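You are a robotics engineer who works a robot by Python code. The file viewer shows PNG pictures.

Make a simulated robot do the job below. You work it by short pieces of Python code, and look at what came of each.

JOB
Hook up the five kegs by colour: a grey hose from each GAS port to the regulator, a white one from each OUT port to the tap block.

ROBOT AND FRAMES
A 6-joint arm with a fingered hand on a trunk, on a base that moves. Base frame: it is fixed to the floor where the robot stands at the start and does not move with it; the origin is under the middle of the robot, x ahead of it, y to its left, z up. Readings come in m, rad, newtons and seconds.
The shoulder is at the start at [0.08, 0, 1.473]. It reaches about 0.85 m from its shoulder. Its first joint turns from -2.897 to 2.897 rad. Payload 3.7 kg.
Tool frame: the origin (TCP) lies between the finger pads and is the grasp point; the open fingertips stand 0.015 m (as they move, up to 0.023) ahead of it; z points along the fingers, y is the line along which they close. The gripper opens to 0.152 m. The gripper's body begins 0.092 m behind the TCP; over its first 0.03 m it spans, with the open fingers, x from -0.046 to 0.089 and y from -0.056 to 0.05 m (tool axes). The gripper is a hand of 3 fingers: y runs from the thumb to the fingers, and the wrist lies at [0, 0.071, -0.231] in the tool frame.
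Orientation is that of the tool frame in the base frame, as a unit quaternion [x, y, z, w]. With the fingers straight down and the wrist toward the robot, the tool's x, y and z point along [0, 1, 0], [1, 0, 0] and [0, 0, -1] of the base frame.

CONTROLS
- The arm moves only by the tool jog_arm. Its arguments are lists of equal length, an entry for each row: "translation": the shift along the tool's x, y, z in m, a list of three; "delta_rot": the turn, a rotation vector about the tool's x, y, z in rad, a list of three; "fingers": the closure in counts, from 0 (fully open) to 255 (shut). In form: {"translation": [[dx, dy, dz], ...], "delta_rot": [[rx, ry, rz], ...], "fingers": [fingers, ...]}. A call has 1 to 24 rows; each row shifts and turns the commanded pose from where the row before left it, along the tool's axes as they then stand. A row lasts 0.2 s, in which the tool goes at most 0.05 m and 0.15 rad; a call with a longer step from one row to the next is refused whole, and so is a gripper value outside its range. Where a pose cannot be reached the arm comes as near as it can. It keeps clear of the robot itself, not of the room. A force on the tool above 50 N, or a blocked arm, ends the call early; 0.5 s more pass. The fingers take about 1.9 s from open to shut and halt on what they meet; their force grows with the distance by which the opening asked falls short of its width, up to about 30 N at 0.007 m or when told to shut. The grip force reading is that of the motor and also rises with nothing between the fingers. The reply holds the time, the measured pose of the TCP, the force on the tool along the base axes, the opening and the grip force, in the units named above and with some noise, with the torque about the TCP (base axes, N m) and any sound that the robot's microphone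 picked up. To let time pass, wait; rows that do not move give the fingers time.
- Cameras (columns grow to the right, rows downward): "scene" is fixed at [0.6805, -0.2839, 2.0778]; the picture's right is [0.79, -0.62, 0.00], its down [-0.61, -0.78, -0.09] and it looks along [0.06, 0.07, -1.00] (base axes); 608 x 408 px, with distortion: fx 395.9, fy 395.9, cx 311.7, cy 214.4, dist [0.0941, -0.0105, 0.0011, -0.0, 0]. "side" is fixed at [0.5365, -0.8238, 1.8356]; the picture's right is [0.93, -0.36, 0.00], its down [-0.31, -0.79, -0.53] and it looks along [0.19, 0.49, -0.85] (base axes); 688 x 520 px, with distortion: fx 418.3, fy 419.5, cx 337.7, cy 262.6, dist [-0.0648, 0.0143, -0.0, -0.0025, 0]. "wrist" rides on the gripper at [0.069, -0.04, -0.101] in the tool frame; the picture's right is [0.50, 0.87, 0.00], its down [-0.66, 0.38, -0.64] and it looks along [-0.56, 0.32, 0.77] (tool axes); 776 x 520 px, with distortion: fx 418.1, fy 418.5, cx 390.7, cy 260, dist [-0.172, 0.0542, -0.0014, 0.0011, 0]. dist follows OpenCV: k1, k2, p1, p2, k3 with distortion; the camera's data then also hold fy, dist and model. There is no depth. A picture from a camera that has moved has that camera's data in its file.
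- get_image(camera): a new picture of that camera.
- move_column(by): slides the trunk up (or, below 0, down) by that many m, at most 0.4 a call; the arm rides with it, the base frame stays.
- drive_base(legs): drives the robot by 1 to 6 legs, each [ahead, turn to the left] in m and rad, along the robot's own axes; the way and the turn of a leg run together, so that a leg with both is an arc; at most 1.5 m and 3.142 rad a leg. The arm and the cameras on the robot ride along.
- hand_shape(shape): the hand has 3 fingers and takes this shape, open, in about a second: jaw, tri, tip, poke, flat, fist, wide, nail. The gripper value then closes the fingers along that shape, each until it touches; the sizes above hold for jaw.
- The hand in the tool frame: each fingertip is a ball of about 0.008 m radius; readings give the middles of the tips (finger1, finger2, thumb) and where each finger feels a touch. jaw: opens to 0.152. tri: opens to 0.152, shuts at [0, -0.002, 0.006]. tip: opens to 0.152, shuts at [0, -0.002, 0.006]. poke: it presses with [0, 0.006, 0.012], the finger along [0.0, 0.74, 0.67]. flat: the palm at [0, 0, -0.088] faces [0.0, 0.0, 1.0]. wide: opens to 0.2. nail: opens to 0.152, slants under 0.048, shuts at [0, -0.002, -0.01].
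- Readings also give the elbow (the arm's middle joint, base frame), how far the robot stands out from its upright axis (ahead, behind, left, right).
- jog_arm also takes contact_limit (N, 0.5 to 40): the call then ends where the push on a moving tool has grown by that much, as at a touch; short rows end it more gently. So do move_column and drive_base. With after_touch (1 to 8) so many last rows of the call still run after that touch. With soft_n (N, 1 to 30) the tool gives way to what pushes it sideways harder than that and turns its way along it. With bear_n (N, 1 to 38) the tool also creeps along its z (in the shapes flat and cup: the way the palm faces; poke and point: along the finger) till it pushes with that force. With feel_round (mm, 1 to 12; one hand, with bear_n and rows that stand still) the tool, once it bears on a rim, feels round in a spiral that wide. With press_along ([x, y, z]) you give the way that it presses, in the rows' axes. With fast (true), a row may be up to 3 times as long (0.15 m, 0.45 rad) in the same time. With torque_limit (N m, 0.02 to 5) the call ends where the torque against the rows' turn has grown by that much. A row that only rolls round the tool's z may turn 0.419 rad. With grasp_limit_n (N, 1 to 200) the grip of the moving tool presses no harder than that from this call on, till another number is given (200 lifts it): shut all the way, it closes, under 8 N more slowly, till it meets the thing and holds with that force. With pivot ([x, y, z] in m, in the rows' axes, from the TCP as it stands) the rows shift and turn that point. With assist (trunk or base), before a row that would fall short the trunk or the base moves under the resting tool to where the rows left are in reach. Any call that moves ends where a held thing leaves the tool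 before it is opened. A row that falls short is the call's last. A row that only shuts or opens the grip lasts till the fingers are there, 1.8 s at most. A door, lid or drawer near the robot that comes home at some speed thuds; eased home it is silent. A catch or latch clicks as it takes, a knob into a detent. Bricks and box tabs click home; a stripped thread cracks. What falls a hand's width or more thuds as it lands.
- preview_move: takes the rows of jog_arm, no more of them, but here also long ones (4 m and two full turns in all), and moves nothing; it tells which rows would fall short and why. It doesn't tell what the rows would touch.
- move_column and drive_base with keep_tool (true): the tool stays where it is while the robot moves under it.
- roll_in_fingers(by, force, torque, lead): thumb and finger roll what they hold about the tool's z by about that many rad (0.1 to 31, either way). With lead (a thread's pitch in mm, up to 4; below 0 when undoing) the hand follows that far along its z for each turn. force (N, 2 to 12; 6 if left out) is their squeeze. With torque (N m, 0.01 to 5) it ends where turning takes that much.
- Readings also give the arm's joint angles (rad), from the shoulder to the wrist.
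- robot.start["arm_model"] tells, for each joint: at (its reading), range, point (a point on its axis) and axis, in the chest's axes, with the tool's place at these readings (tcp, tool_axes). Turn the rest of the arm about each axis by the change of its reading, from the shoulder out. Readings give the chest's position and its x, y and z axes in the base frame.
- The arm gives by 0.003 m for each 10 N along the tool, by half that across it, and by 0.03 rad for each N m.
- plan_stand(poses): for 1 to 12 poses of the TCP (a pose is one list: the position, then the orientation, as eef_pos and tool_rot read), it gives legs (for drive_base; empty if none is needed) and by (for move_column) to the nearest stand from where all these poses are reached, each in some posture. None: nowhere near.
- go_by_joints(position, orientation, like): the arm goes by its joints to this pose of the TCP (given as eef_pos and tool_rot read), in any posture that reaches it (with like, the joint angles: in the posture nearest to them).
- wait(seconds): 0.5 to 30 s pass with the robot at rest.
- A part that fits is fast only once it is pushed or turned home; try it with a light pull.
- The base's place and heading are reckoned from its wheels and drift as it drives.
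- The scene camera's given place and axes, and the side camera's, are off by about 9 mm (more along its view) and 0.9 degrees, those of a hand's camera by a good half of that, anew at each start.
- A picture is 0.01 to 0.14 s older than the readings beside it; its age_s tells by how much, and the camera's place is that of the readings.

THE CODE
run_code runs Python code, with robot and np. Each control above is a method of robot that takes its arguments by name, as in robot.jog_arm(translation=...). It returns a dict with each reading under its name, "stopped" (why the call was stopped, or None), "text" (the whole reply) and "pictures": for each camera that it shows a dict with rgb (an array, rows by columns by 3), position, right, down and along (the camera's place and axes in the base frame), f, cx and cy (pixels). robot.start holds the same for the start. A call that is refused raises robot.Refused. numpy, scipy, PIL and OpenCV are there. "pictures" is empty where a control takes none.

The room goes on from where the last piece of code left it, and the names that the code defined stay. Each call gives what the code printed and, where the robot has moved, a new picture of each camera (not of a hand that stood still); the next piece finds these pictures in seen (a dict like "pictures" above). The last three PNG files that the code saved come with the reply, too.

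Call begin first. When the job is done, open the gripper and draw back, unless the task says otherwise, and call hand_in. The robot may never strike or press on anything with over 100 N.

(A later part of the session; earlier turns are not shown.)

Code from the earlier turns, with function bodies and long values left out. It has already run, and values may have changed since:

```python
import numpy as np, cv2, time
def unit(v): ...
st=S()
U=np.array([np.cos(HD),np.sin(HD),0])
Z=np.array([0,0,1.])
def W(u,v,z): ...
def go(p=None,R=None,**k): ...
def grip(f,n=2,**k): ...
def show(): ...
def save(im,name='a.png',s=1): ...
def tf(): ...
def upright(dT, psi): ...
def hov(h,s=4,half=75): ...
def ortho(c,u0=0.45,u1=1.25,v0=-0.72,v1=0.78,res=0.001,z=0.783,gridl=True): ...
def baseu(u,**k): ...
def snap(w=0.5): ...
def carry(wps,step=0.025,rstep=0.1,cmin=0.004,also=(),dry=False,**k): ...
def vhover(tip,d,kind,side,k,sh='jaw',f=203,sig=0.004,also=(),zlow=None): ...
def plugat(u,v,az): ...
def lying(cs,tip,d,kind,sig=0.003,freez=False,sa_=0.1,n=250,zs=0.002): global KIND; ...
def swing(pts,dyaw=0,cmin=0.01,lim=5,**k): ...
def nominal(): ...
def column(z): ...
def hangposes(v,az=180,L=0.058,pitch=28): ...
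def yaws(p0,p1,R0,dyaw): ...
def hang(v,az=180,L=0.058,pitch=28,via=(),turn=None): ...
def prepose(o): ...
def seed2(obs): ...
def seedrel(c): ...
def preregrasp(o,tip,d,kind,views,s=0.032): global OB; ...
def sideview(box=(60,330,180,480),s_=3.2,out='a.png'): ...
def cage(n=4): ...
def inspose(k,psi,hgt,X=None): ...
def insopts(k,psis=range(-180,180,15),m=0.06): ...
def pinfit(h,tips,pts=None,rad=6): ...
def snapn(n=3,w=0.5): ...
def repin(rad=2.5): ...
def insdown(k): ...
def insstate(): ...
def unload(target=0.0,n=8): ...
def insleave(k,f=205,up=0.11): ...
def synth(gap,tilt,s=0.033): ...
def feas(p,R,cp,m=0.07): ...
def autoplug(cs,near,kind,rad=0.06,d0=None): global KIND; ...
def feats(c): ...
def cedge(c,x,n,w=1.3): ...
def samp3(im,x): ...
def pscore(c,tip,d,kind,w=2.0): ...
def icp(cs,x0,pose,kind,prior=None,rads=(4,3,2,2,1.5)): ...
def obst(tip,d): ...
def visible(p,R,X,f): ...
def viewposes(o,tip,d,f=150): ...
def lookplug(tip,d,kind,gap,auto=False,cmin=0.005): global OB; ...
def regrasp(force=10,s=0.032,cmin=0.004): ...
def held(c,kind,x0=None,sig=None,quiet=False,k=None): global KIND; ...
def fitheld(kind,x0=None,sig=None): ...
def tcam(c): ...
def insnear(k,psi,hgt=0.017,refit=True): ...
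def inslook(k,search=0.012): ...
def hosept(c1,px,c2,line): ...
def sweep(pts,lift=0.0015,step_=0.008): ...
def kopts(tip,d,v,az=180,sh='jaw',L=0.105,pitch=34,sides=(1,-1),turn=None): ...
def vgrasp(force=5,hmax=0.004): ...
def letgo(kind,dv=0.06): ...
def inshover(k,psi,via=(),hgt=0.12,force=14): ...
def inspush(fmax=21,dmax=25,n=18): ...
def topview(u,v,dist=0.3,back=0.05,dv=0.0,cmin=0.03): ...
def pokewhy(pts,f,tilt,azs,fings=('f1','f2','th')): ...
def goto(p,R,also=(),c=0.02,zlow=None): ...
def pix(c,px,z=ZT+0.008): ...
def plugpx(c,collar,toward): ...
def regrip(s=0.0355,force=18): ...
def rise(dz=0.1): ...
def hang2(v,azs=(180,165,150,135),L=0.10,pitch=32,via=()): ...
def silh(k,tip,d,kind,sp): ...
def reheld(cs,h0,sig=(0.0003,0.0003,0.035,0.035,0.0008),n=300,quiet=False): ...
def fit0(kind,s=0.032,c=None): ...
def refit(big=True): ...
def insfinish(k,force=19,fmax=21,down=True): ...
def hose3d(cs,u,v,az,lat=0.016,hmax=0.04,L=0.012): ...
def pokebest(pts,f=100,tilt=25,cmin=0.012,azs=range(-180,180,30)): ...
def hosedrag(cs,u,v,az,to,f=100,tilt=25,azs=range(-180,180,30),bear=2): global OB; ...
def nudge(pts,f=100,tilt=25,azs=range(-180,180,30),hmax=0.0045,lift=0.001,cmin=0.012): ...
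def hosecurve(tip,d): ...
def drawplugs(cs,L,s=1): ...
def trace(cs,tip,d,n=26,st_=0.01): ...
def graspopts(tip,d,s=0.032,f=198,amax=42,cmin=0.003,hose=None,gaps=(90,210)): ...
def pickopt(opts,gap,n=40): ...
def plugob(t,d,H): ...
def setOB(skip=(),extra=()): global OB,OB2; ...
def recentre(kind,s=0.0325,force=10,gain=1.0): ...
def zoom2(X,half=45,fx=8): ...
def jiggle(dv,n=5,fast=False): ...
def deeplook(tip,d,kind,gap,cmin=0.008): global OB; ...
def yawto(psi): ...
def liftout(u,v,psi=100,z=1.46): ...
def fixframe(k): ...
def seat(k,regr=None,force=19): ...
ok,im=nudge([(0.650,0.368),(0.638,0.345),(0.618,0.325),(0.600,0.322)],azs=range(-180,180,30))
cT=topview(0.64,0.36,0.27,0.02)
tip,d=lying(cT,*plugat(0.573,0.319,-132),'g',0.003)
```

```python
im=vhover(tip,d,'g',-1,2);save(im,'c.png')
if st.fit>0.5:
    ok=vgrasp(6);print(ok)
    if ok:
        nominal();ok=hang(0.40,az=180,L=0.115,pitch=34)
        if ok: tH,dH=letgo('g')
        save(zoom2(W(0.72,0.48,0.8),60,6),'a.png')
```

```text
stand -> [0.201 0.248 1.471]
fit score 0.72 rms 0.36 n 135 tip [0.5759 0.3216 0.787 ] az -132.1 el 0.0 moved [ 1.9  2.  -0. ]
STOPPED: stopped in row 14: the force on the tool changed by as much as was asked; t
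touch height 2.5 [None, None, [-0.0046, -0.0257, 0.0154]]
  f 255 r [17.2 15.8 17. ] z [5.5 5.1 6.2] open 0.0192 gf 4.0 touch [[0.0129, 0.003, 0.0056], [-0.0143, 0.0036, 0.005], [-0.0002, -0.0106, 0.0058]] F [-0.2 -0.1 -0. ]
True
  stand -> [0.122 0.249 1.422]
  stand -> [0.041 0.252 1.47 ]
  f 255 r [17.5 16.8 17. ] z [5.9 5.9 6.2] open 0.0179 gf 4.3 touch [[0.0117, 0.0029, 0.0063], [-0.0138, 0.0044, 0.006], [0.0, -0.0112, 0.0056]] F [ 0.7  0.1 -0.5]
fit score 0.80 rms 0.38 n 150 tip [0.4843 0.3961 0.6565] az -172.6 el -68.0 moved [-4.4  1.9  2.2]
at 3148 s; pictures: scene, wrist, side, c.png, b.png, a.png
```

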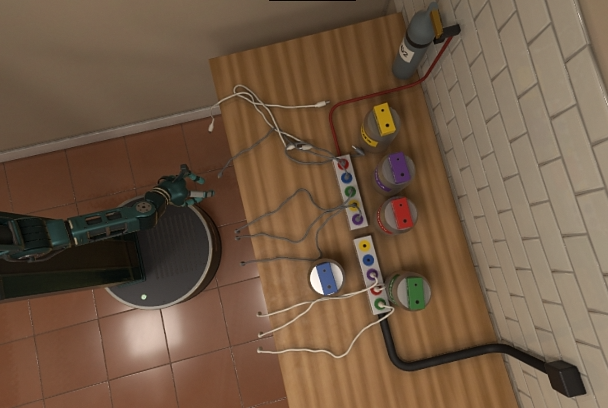

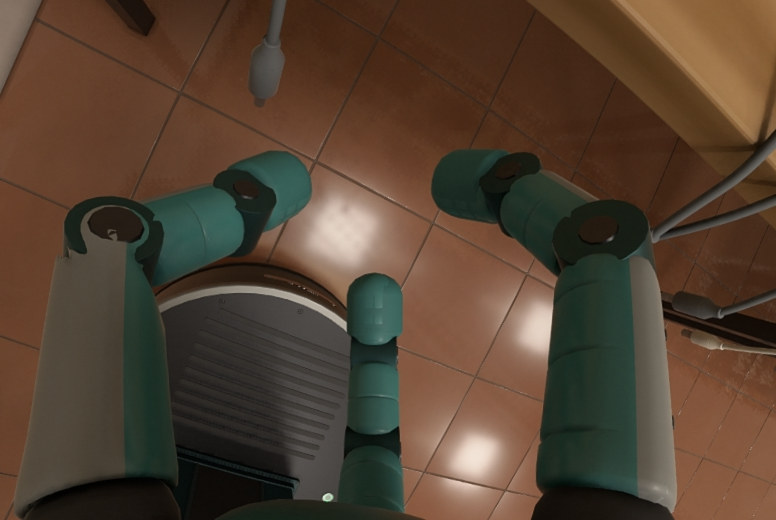

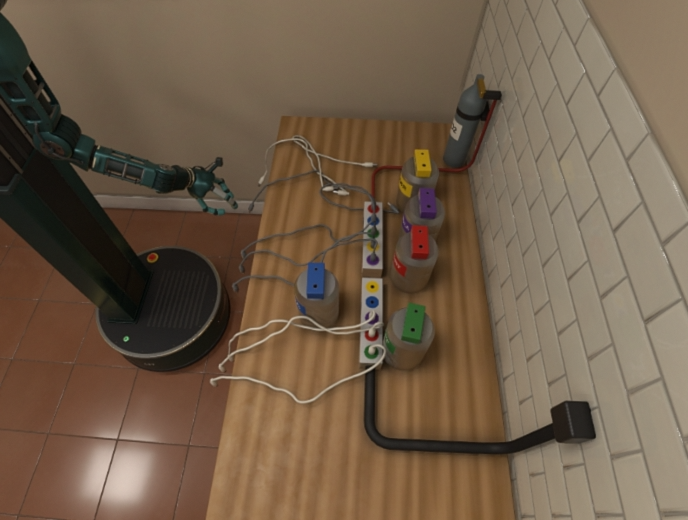

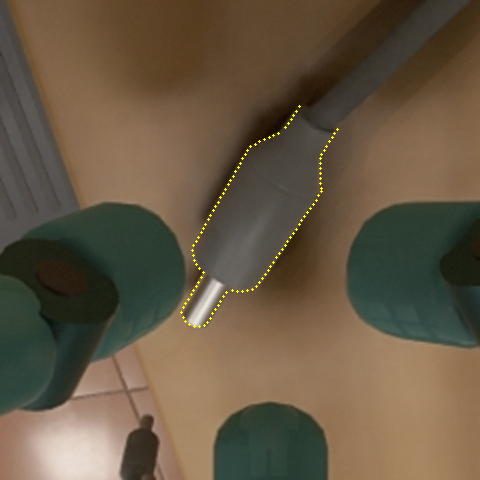

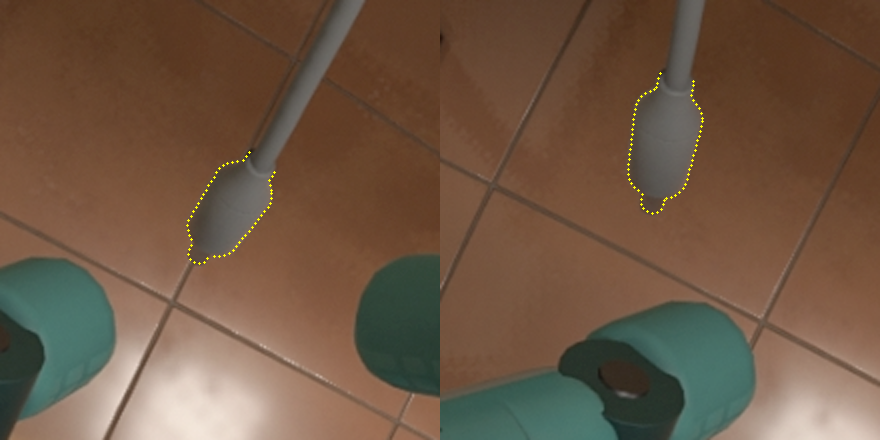

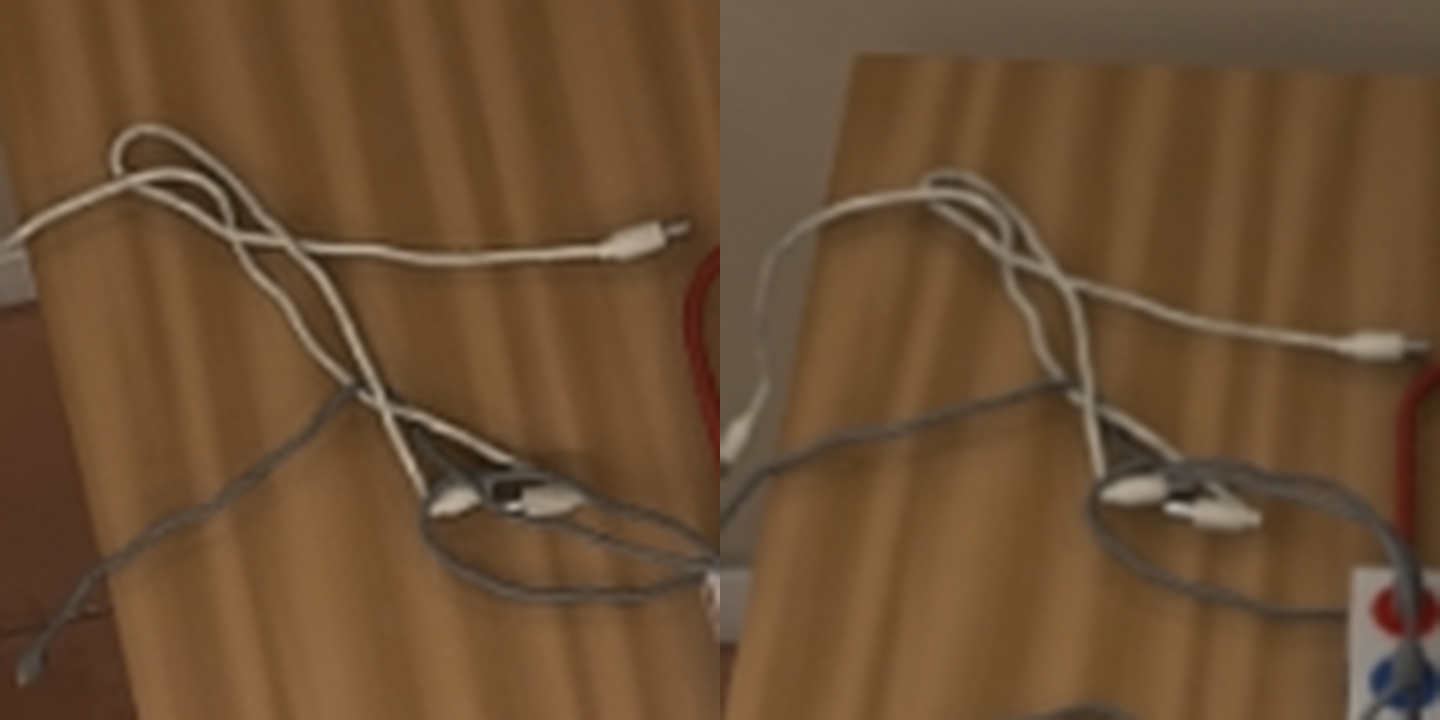

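```python
TAILS=[-0.14,-0.19,-0.235,0.13,0.06,0.17,0.56];setOB();HOSE=None
go(st.p+0.05*Z,step=0.02)
im=lookplug(tH,dH,'g',210,cmin=.008);save(im,'c.png')
if st.fit>0.45:
    ok=regrasp(10,s=.032,cmin=.008);print(ok)
    if ok: h=fit0('g');save(hov(h),'b.png');show();insopts('R1')
```

```text
gap 210 a 23 ro 0 gapaz 7 clr 9.2 other 102.8 stand [0.12 0.25 1.42] q [-0.71  0.29  0.66 -0.81 -1.12 -1.1 ]
  stand -> [0.119 0.251 1.421]
fit score 0.85 rms 0.34 n 272 tip [0.4816 0.395  0.6586] az -173.0 el -67.1 moved [-2.7 -1.2  2.1]
a 23 ro 0 clr 11.1
  f 255 r [13.3 13.5 14.3] z [5.9 6.2 6.4] open 0.012 gf 5.0 touch [[0.0064, 0.0032, 0.0081], [-0.0075, 0.0029, 0.0053], [0.001, -0.0092, 0.005]] F [-0.1  0.   0.2]
cage centre [-0. -1.] R 8.0 gaps [113. 121. 126.] gf 10.0
True
reheld: sc 65.7 rms 0.55 n 125 pin 23 centre -0.2 -1.2 tilt 15.7 6.5 s 33.1 moved [-0.1  0.   0.1]
uvz [0.4952 0.3965 0.6934] z-axis [ 0.0018 -0.0044 -1.    ] y-axis [-0.6016  0.7988 -0.0046] q [-0.702  0.293  0.658 -0.794 -1.133 -1.117] F [0.5, 0.4, -0.2] open 0.0126 gf 9.9 chest [0.1191 0.2514 1.4206]
psi -180 clr 23.1 headR [0.36 0.25 1.47] score 0.16 q [ 0.39  0.73  0.86  0.62 -0.97  2.62]
psi -165 clr 23.0 headR [0.4  0.25 1.47] score 0.21 q [ 0.45  0.68  0.94  0.75 -1.2   2.37]
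psi -150 clr 23.0 headR [0.4  0.25 1.47] score 0.21 q [ 0.46  0.85  0.6   0.85 -1.28  2.04]
psi -135 clr 23.0 headR [0.44 0.24 1.47] score 0.20 q [ 0.48  0.81  0.69  0.85 -1.52  1.89]
psi -120 clr 23.6 headR [0.47 0.24 1.47] score 0.02 q [ 0.48  0.82  0.68  0.82 -1.71  1.71]
psi 60 clr 29.6 headR [0.4  0.25 1.47] score 0.06 q [ 0.03  0.76  0.8  -0.84 -1.7  -1.06]
psi 75 clr 28.7 headR [0.36 0.25 1.47] score 0.23 q [ 0.04  0.82  0.67 -0.85 -1.45 -1.2 ]
psi 90 clr 30.0 headR [0.36 0.25 1.47] score 0.23 q [ 0.07  0.68  0.94 -0.8  -1.33 -1.5 ]
psi 105 clr 32.3 headR [0.32 0.25 1.47] score 0.24 q [ 0.11  0.78  0.75 -0.74 -1.06 -1.66]
psi 120 clr 33.0 headR [0.32 0.25 1.47] score 0.24 q [ 0.16  0.71  0.88 -0.55 -0.92 -2.01]
psi 135 clr 31.6 headR [0.32 0.25 1.47] score 0.24 q [ 0.22  0.7   0.92 -0.27 -0.8  -2.4 ]
psi 150 clr 28.7 headR [0.28 0.25 1.42] score 0.09 q [ 0.26  0.91  0.69  0.04 -0.75 -2.83]
at 3181 s; pictures: scene, wrist, side, c.png, b.png
```

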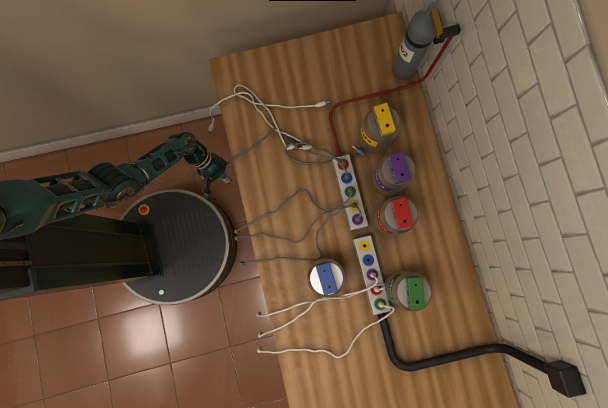

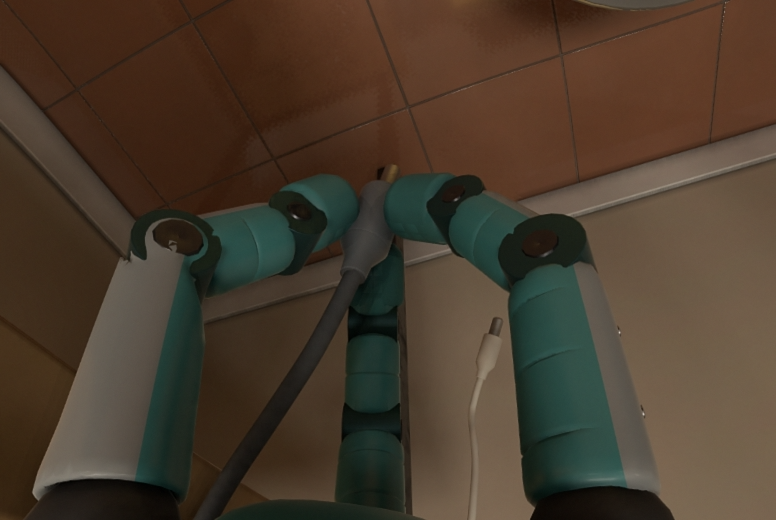

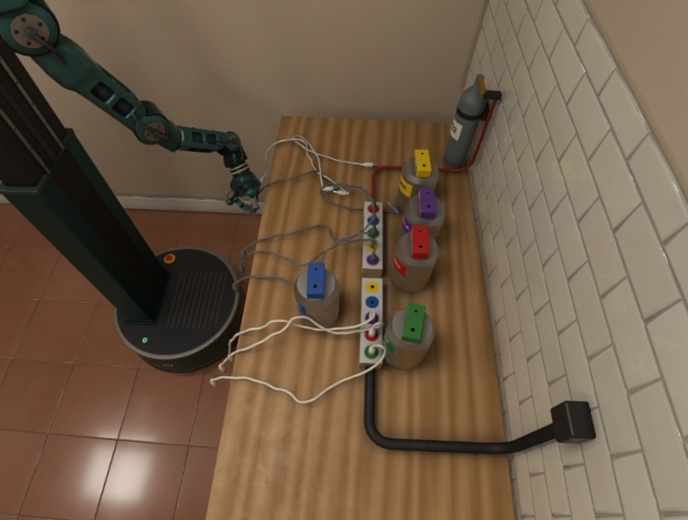

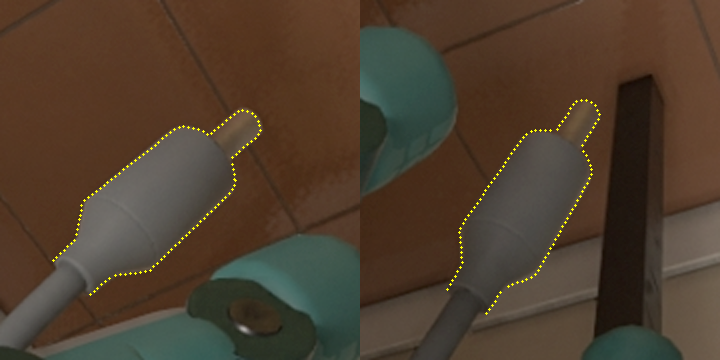

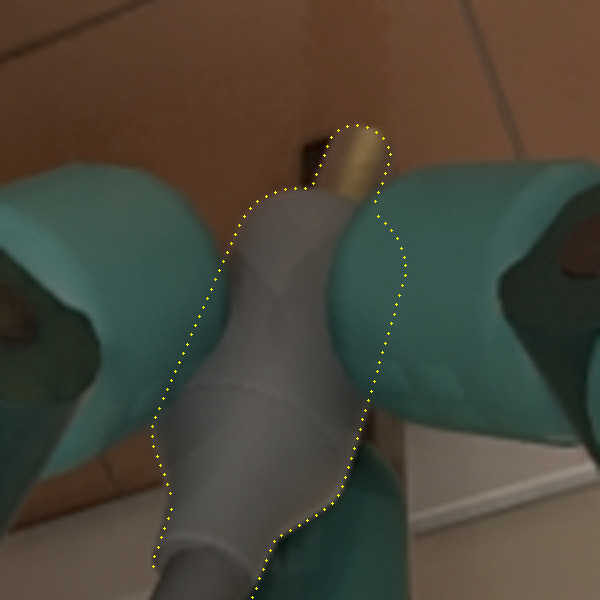

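```python
R0=st.R.copy();R=upright(st.dT,100);p=st.p.copy()
ok=carry([(p+0.11*Z-0.005*U,R0),(W(0.55,0.43,0.93),R),(W(0.64,0.48,1.03),R)],step=0.02);print(ok)
a=zoom2(W(0.75,0.45,0.85),60,4)
nominal()
if st.cp[2]<1.46: column(1.473)
ok=swing([W(0.72,0.50,1.13)],sp=0.015,lim=2.5);tf()
save(np.vstack([a,zoom2(W(0.75,0.45,0.85),60,4)]),'a.png',1.4)
```

```text
stand -> [-0.095  0.254  1.222]
  stand -> [-0.051  0.253  1.267]
  stand -> [-0.001  0.252  1.317]
True
swing end [0.722 0.499 1.131] tilt 20.0 q [-0.57  1.12  0.65 -0.9  -1.53 -1.03] F [-0.7  0.  -2. ]
  f 255 r [12.4 12.7 15. ] z [4.6 5.2 5.8] open 0.0141 gf 10.3 touch [[0.0072, 0.0017, 0.0069], [-0.0061, 0.0019, 0.005], [0.0007, -0.0107, 0.005]] F [-0.7  0.  -2. ]
at 3217 s; pictures: scene, wrist, side, a.png
```

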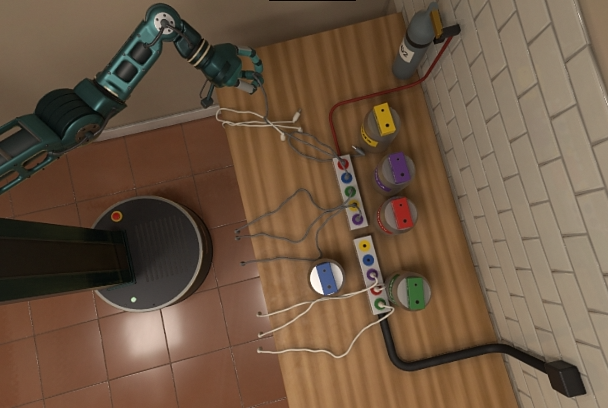

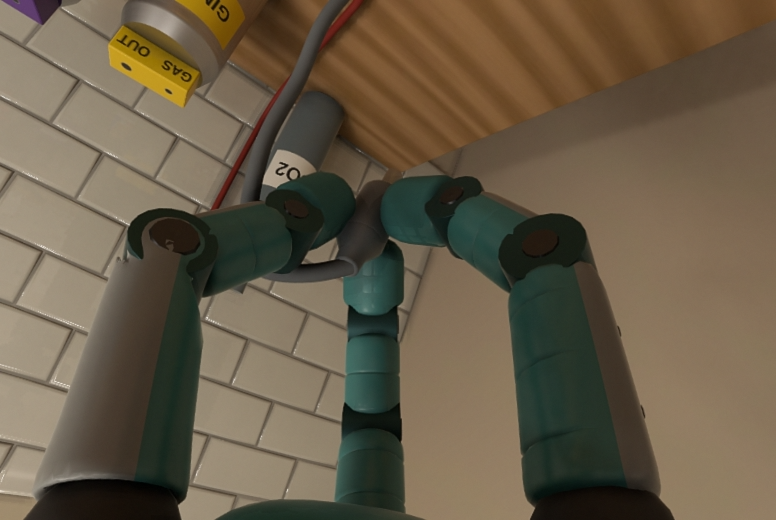

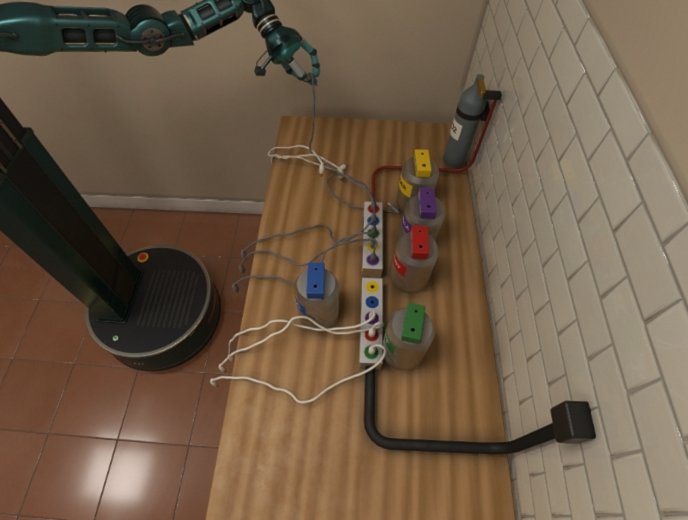

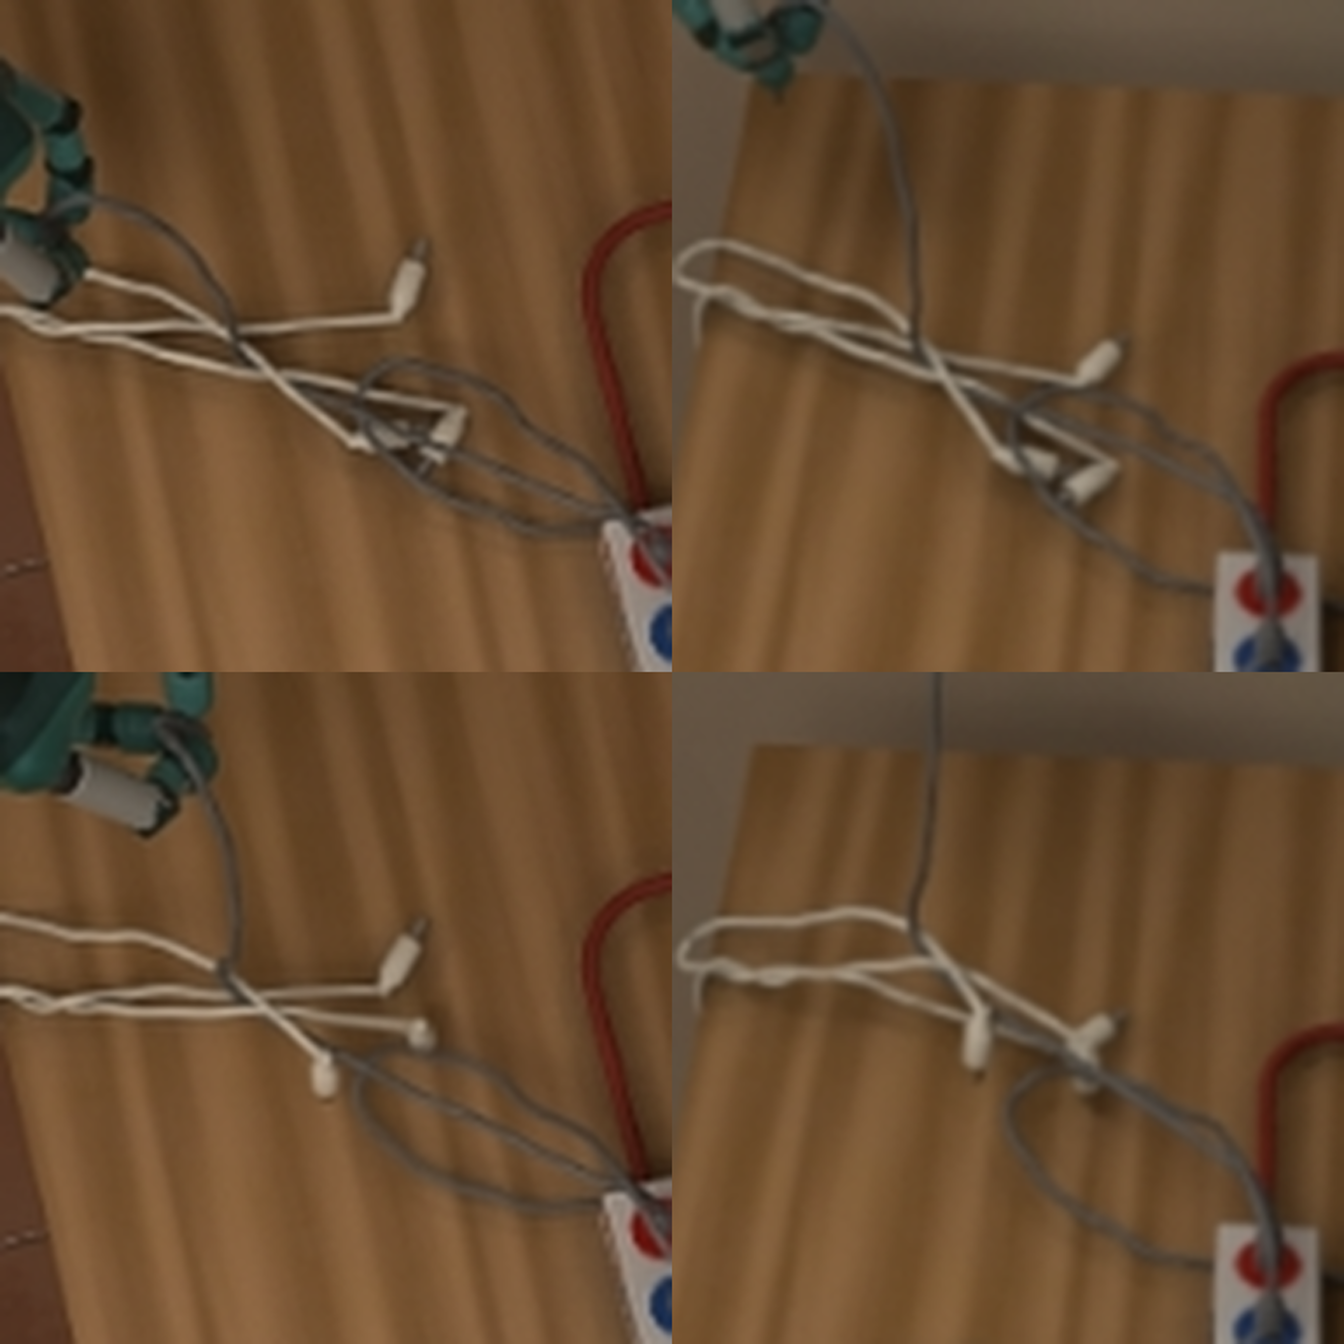

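```python
baseu(0.2,keep_tool=True)
ok=swing([W(0.80,0.52,1.12),W(0.88,0.52,1.14)],sp=0.015,lim=2.5);tf();cage()
save(zoom2(W(0.72,0.48,0.85),65,5.5),'a.png')
```

```text
swing end [0.879 0.52  1.141] tilt 20.0 q [-0.6   1.19  0.51 -0.9  -1.53 -0.96] F [ 0.1  0.3 -0.3]
  f 255 r [11.7 12.7 16.2] z [4.7 5.2 5.7] open 0.0141 gf 10.5 touch [[0.006, 0.0015, 0.0055], [-0.0063, 0.0019, 0.005], [-0.0005, -0.0103, 0.0047]] F [ 0.1  0.3 -0.3]
cage centre [-0.1 -3.3] R 7.9 gaps [132.  96. 131.] gf 9.6
at 3232 s; pictures: scene, wrist, side, a.png
```

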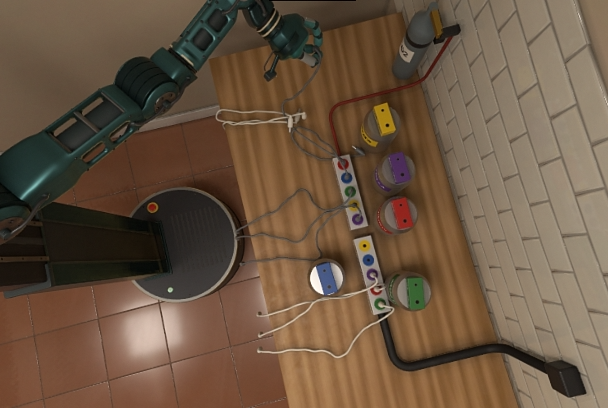

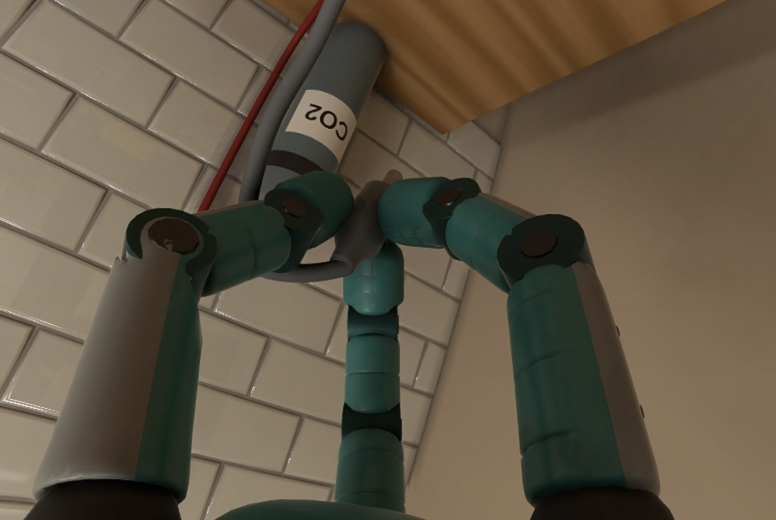

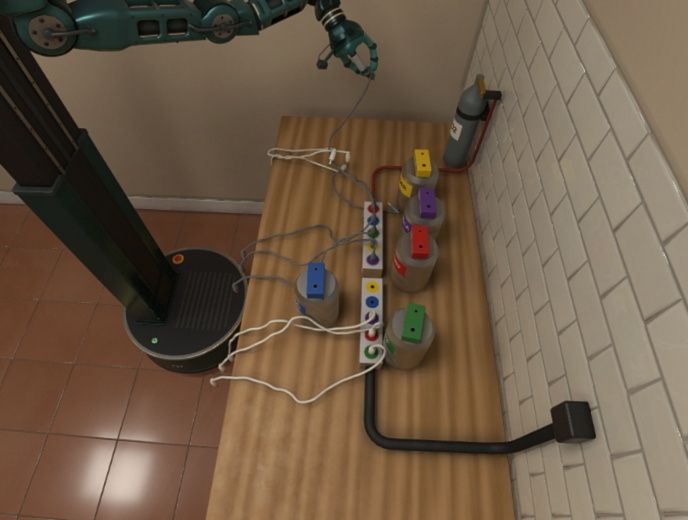

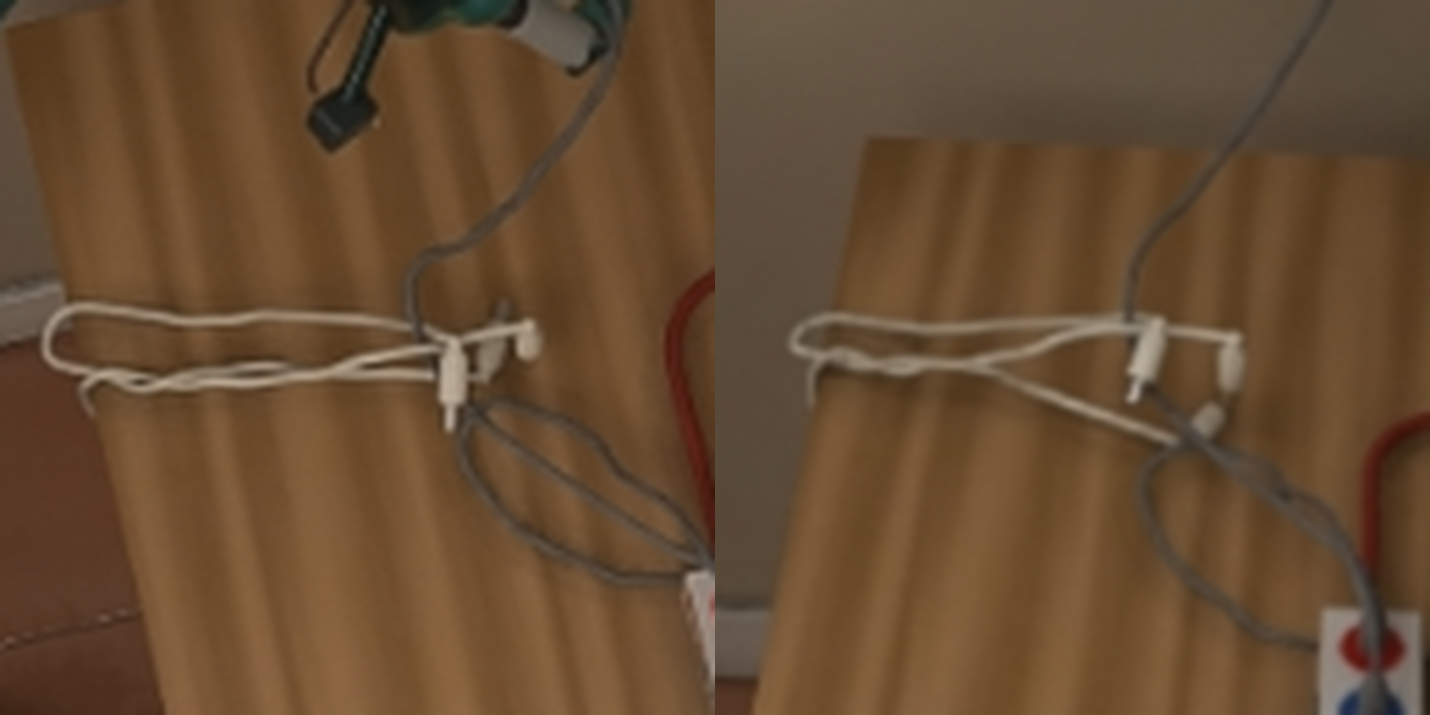

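```python
baseu(0.30,keep_tool=True)
ok=swing([W(0.97,0.50,1.14),W(1.0,0.44,1.17)],sp=0.012,lim=2.5);tf();cage()
save(zoom2(W(0.75,0.46,0.85),65,5.5),'a.png')
```

```text
swing end [0.999 0.44  1.169] tilt 4.0 q [-0.5   1.24  0.6  -0.87 -1.72 -1.34] F [-0.7 -0.2 -0.5]
  f 255 r [11.6 12.7 16.2] z [3.5 5.2 5.7] open 0.0142 gf 9.4 touch [[0.0056, 0.0018, 0.0061], [-0.0062, 0.0022, 0.005], [0.0, -0.0117, 0.0053]] F [-0.7 -0.2 -0.5]
cage centre [-0.1 -3.1] R 7.9 gaps [128.  99. 133.] gf 9.7
at 3246 s; pictures: scene, wrist, side, a.png
```

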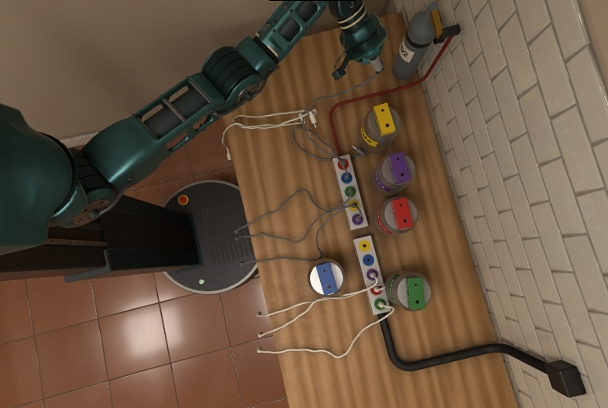

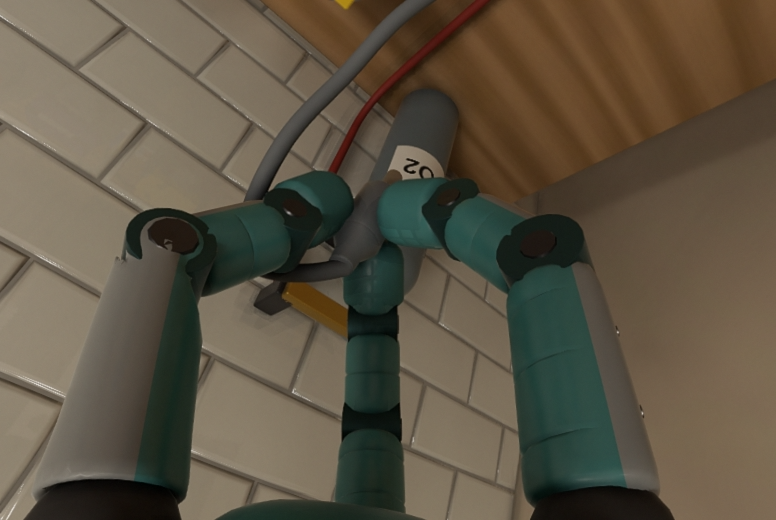

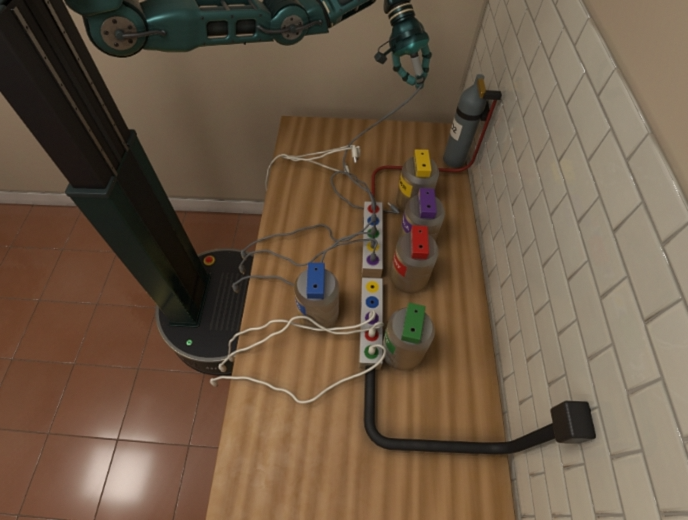

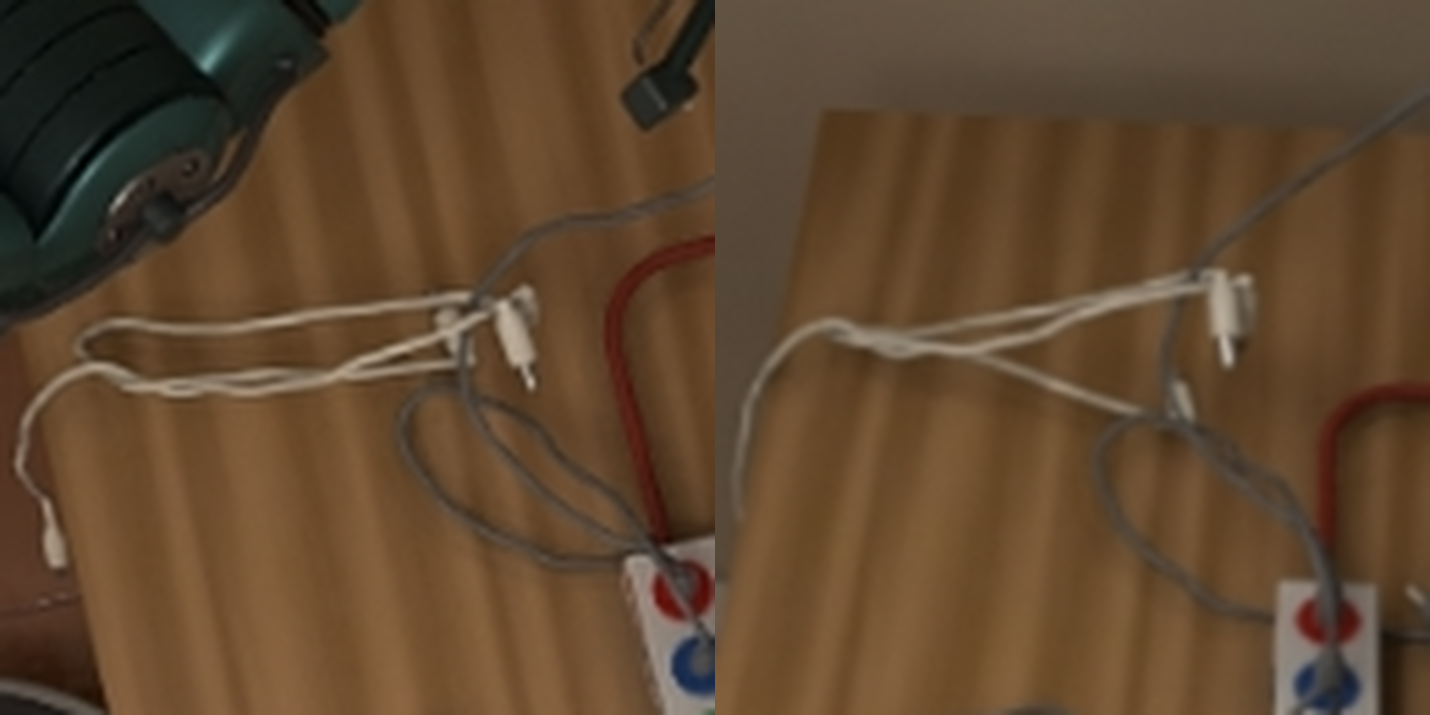

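```python
jiggle(0.04*unit(Z+0.5*U),5);snap(0.5);a=zoom2(W(0.78,0.46,0.85),55,4)
ok=swing([W(1.03,0.44,1.21)],sp=0.012,lim=2.5);jiggle(0.04*unit(Z+0.5*U),5);snap(0.5);tf();cage()
save(np.vstack([a,zoom2(W(0.78,0.46,0.85),55,4)]),'a.png',1.4)
```

```text
>> heard: thud, thud
swing end [1.03  0.441 1.21 ] tilt 12.0 q [-0.49  1.28  0.63 -0.88 -1.66 -1.3 ] F [ 0.2 -0.6 -0.9]
  f 255 r [10.8 12.7 16.2] z [3.8 5.2 5.7] open 0.0141 gf 10.1 touch [[0.0055, 0.0007, 0.0064], [-0.0064, 0.0018, 0.0052], [0.0003, -0.0111, 0.0048]] F [-0.3 -0.2 -0.7]
cage centre [-1.1 -3.6] R 7.5 gaps [118.  91. 151.] gf 9.7
at 3259 s; pictures: scene, wrist, side, a.png
```

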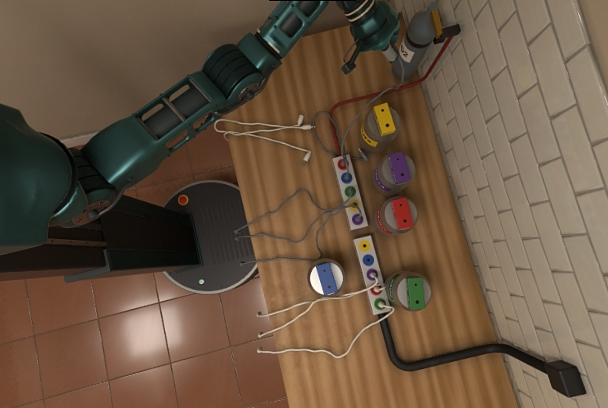

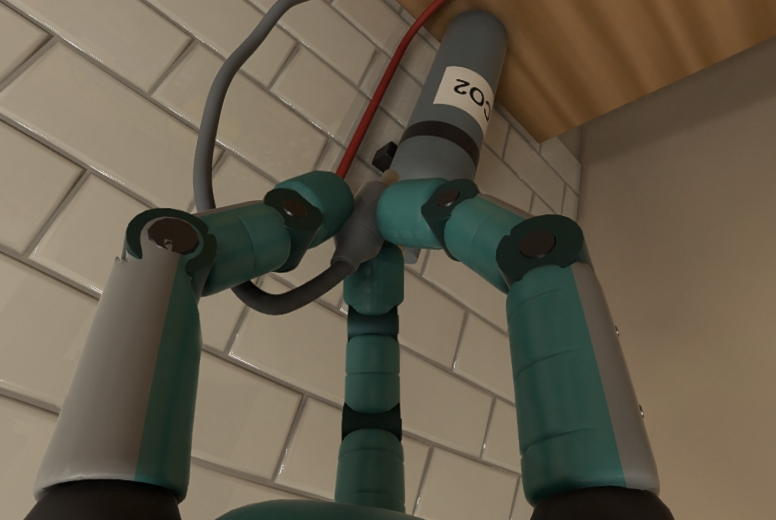

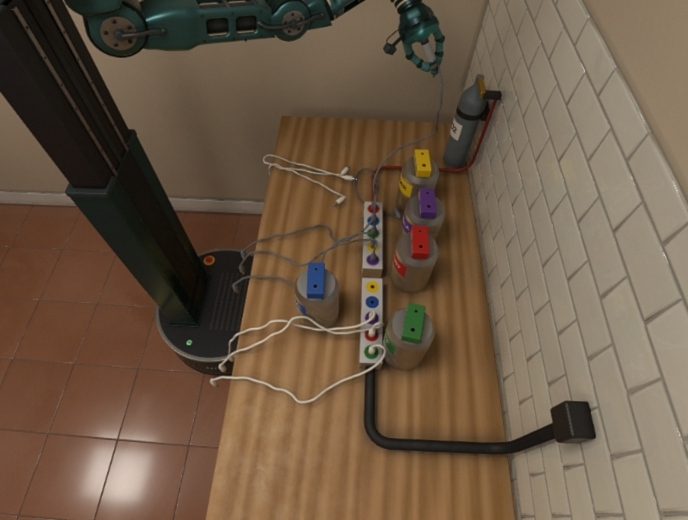

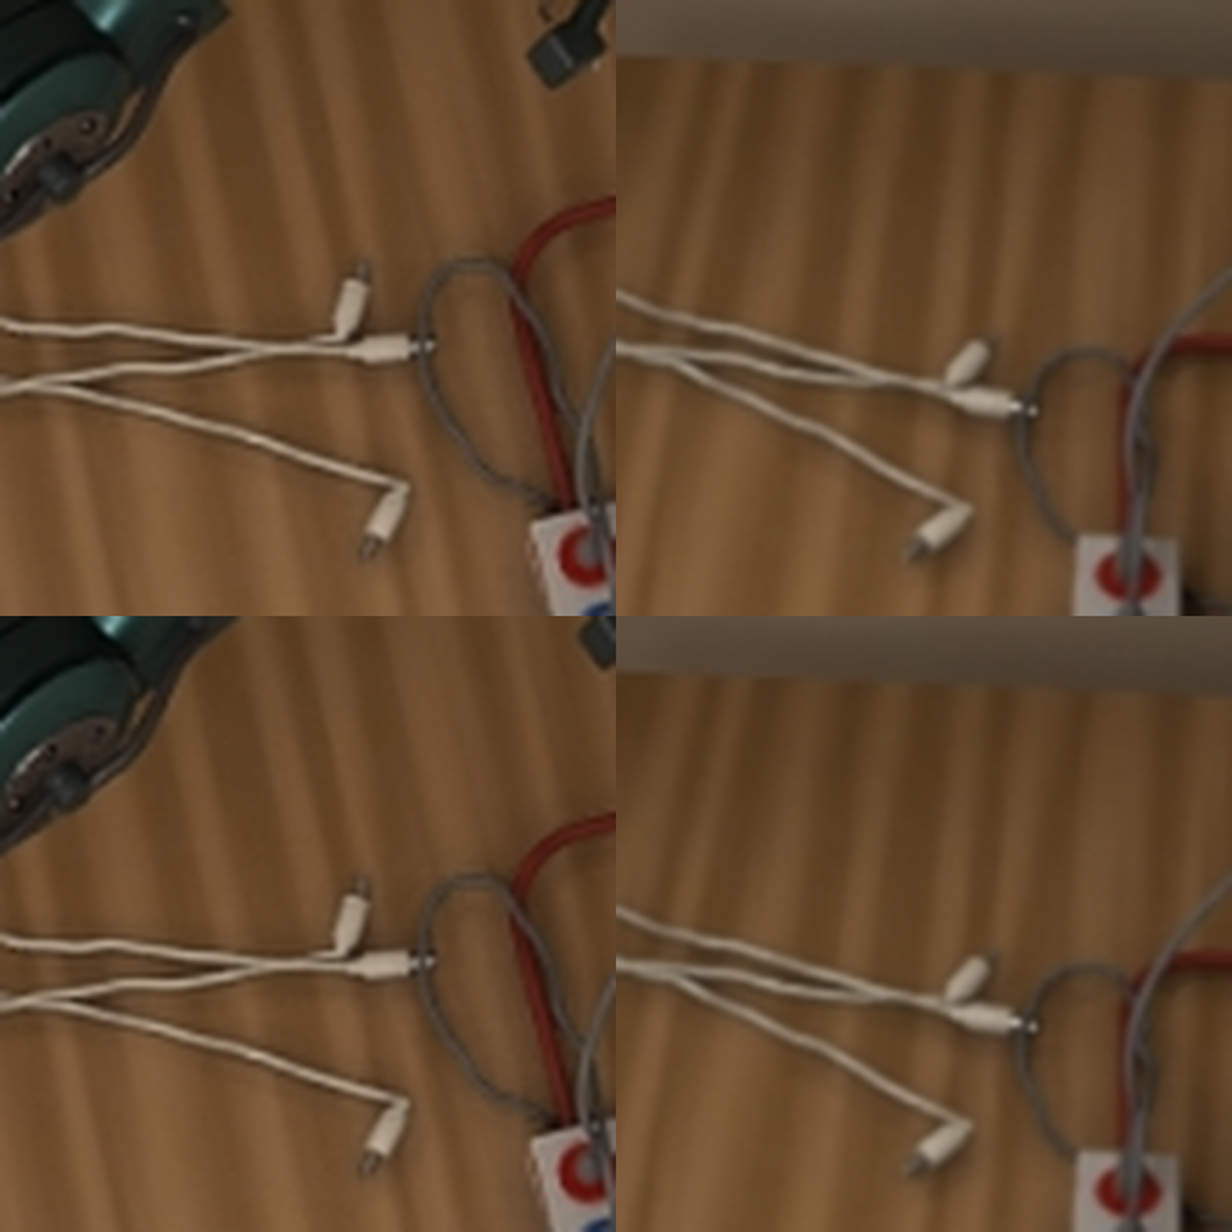

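```python
k='R1';psi=130;refit();R=upright(st.dT,psi)
ok=swing([W(0.92,0.38,1.18),W(0.90,0.2,1.13)],dyaw=yawto(115),sp=0.02,lim=3)
p,_=inspose(k,psi,0.075)
ok=carry([(W(0.93,0.13,p[2]+0.01),R),(p,R)],step=0.02,also=[inspose(k,psi,-0.045)]);print(ok);refit();cage()
save(hov(st.h),'b.png');save(zoom2(W(0.95,0.2,0.95),55,6),'a.png')
```

```text
reheld: sc 58.8 rms 0.46 n 95 pin 11 centre -1.6 -3.2 tilt 11.9 13.3 s 35.1 moved [-0. -0.  0.]
swing end [0.9   0.201 1.129] tilt 0.0 q [-0.07  0.63  1.81 -0.66 -1.79 -2.21] F [ 0.5  0.2 -0.5]
True
reheld: sc 55.6 rms 0.54 n 106 pin 27 centre -1.4 -3.4 tilt 12.7 10.8 s 35.1 moved [-0.  -0.  -0.1]
cage centre [-1.4 -3.9] R 7.5 gaps [117.  92. 152.] gf 10.4
at 3285 s; pictures: scene, wrist, side, b.png, a.png
```

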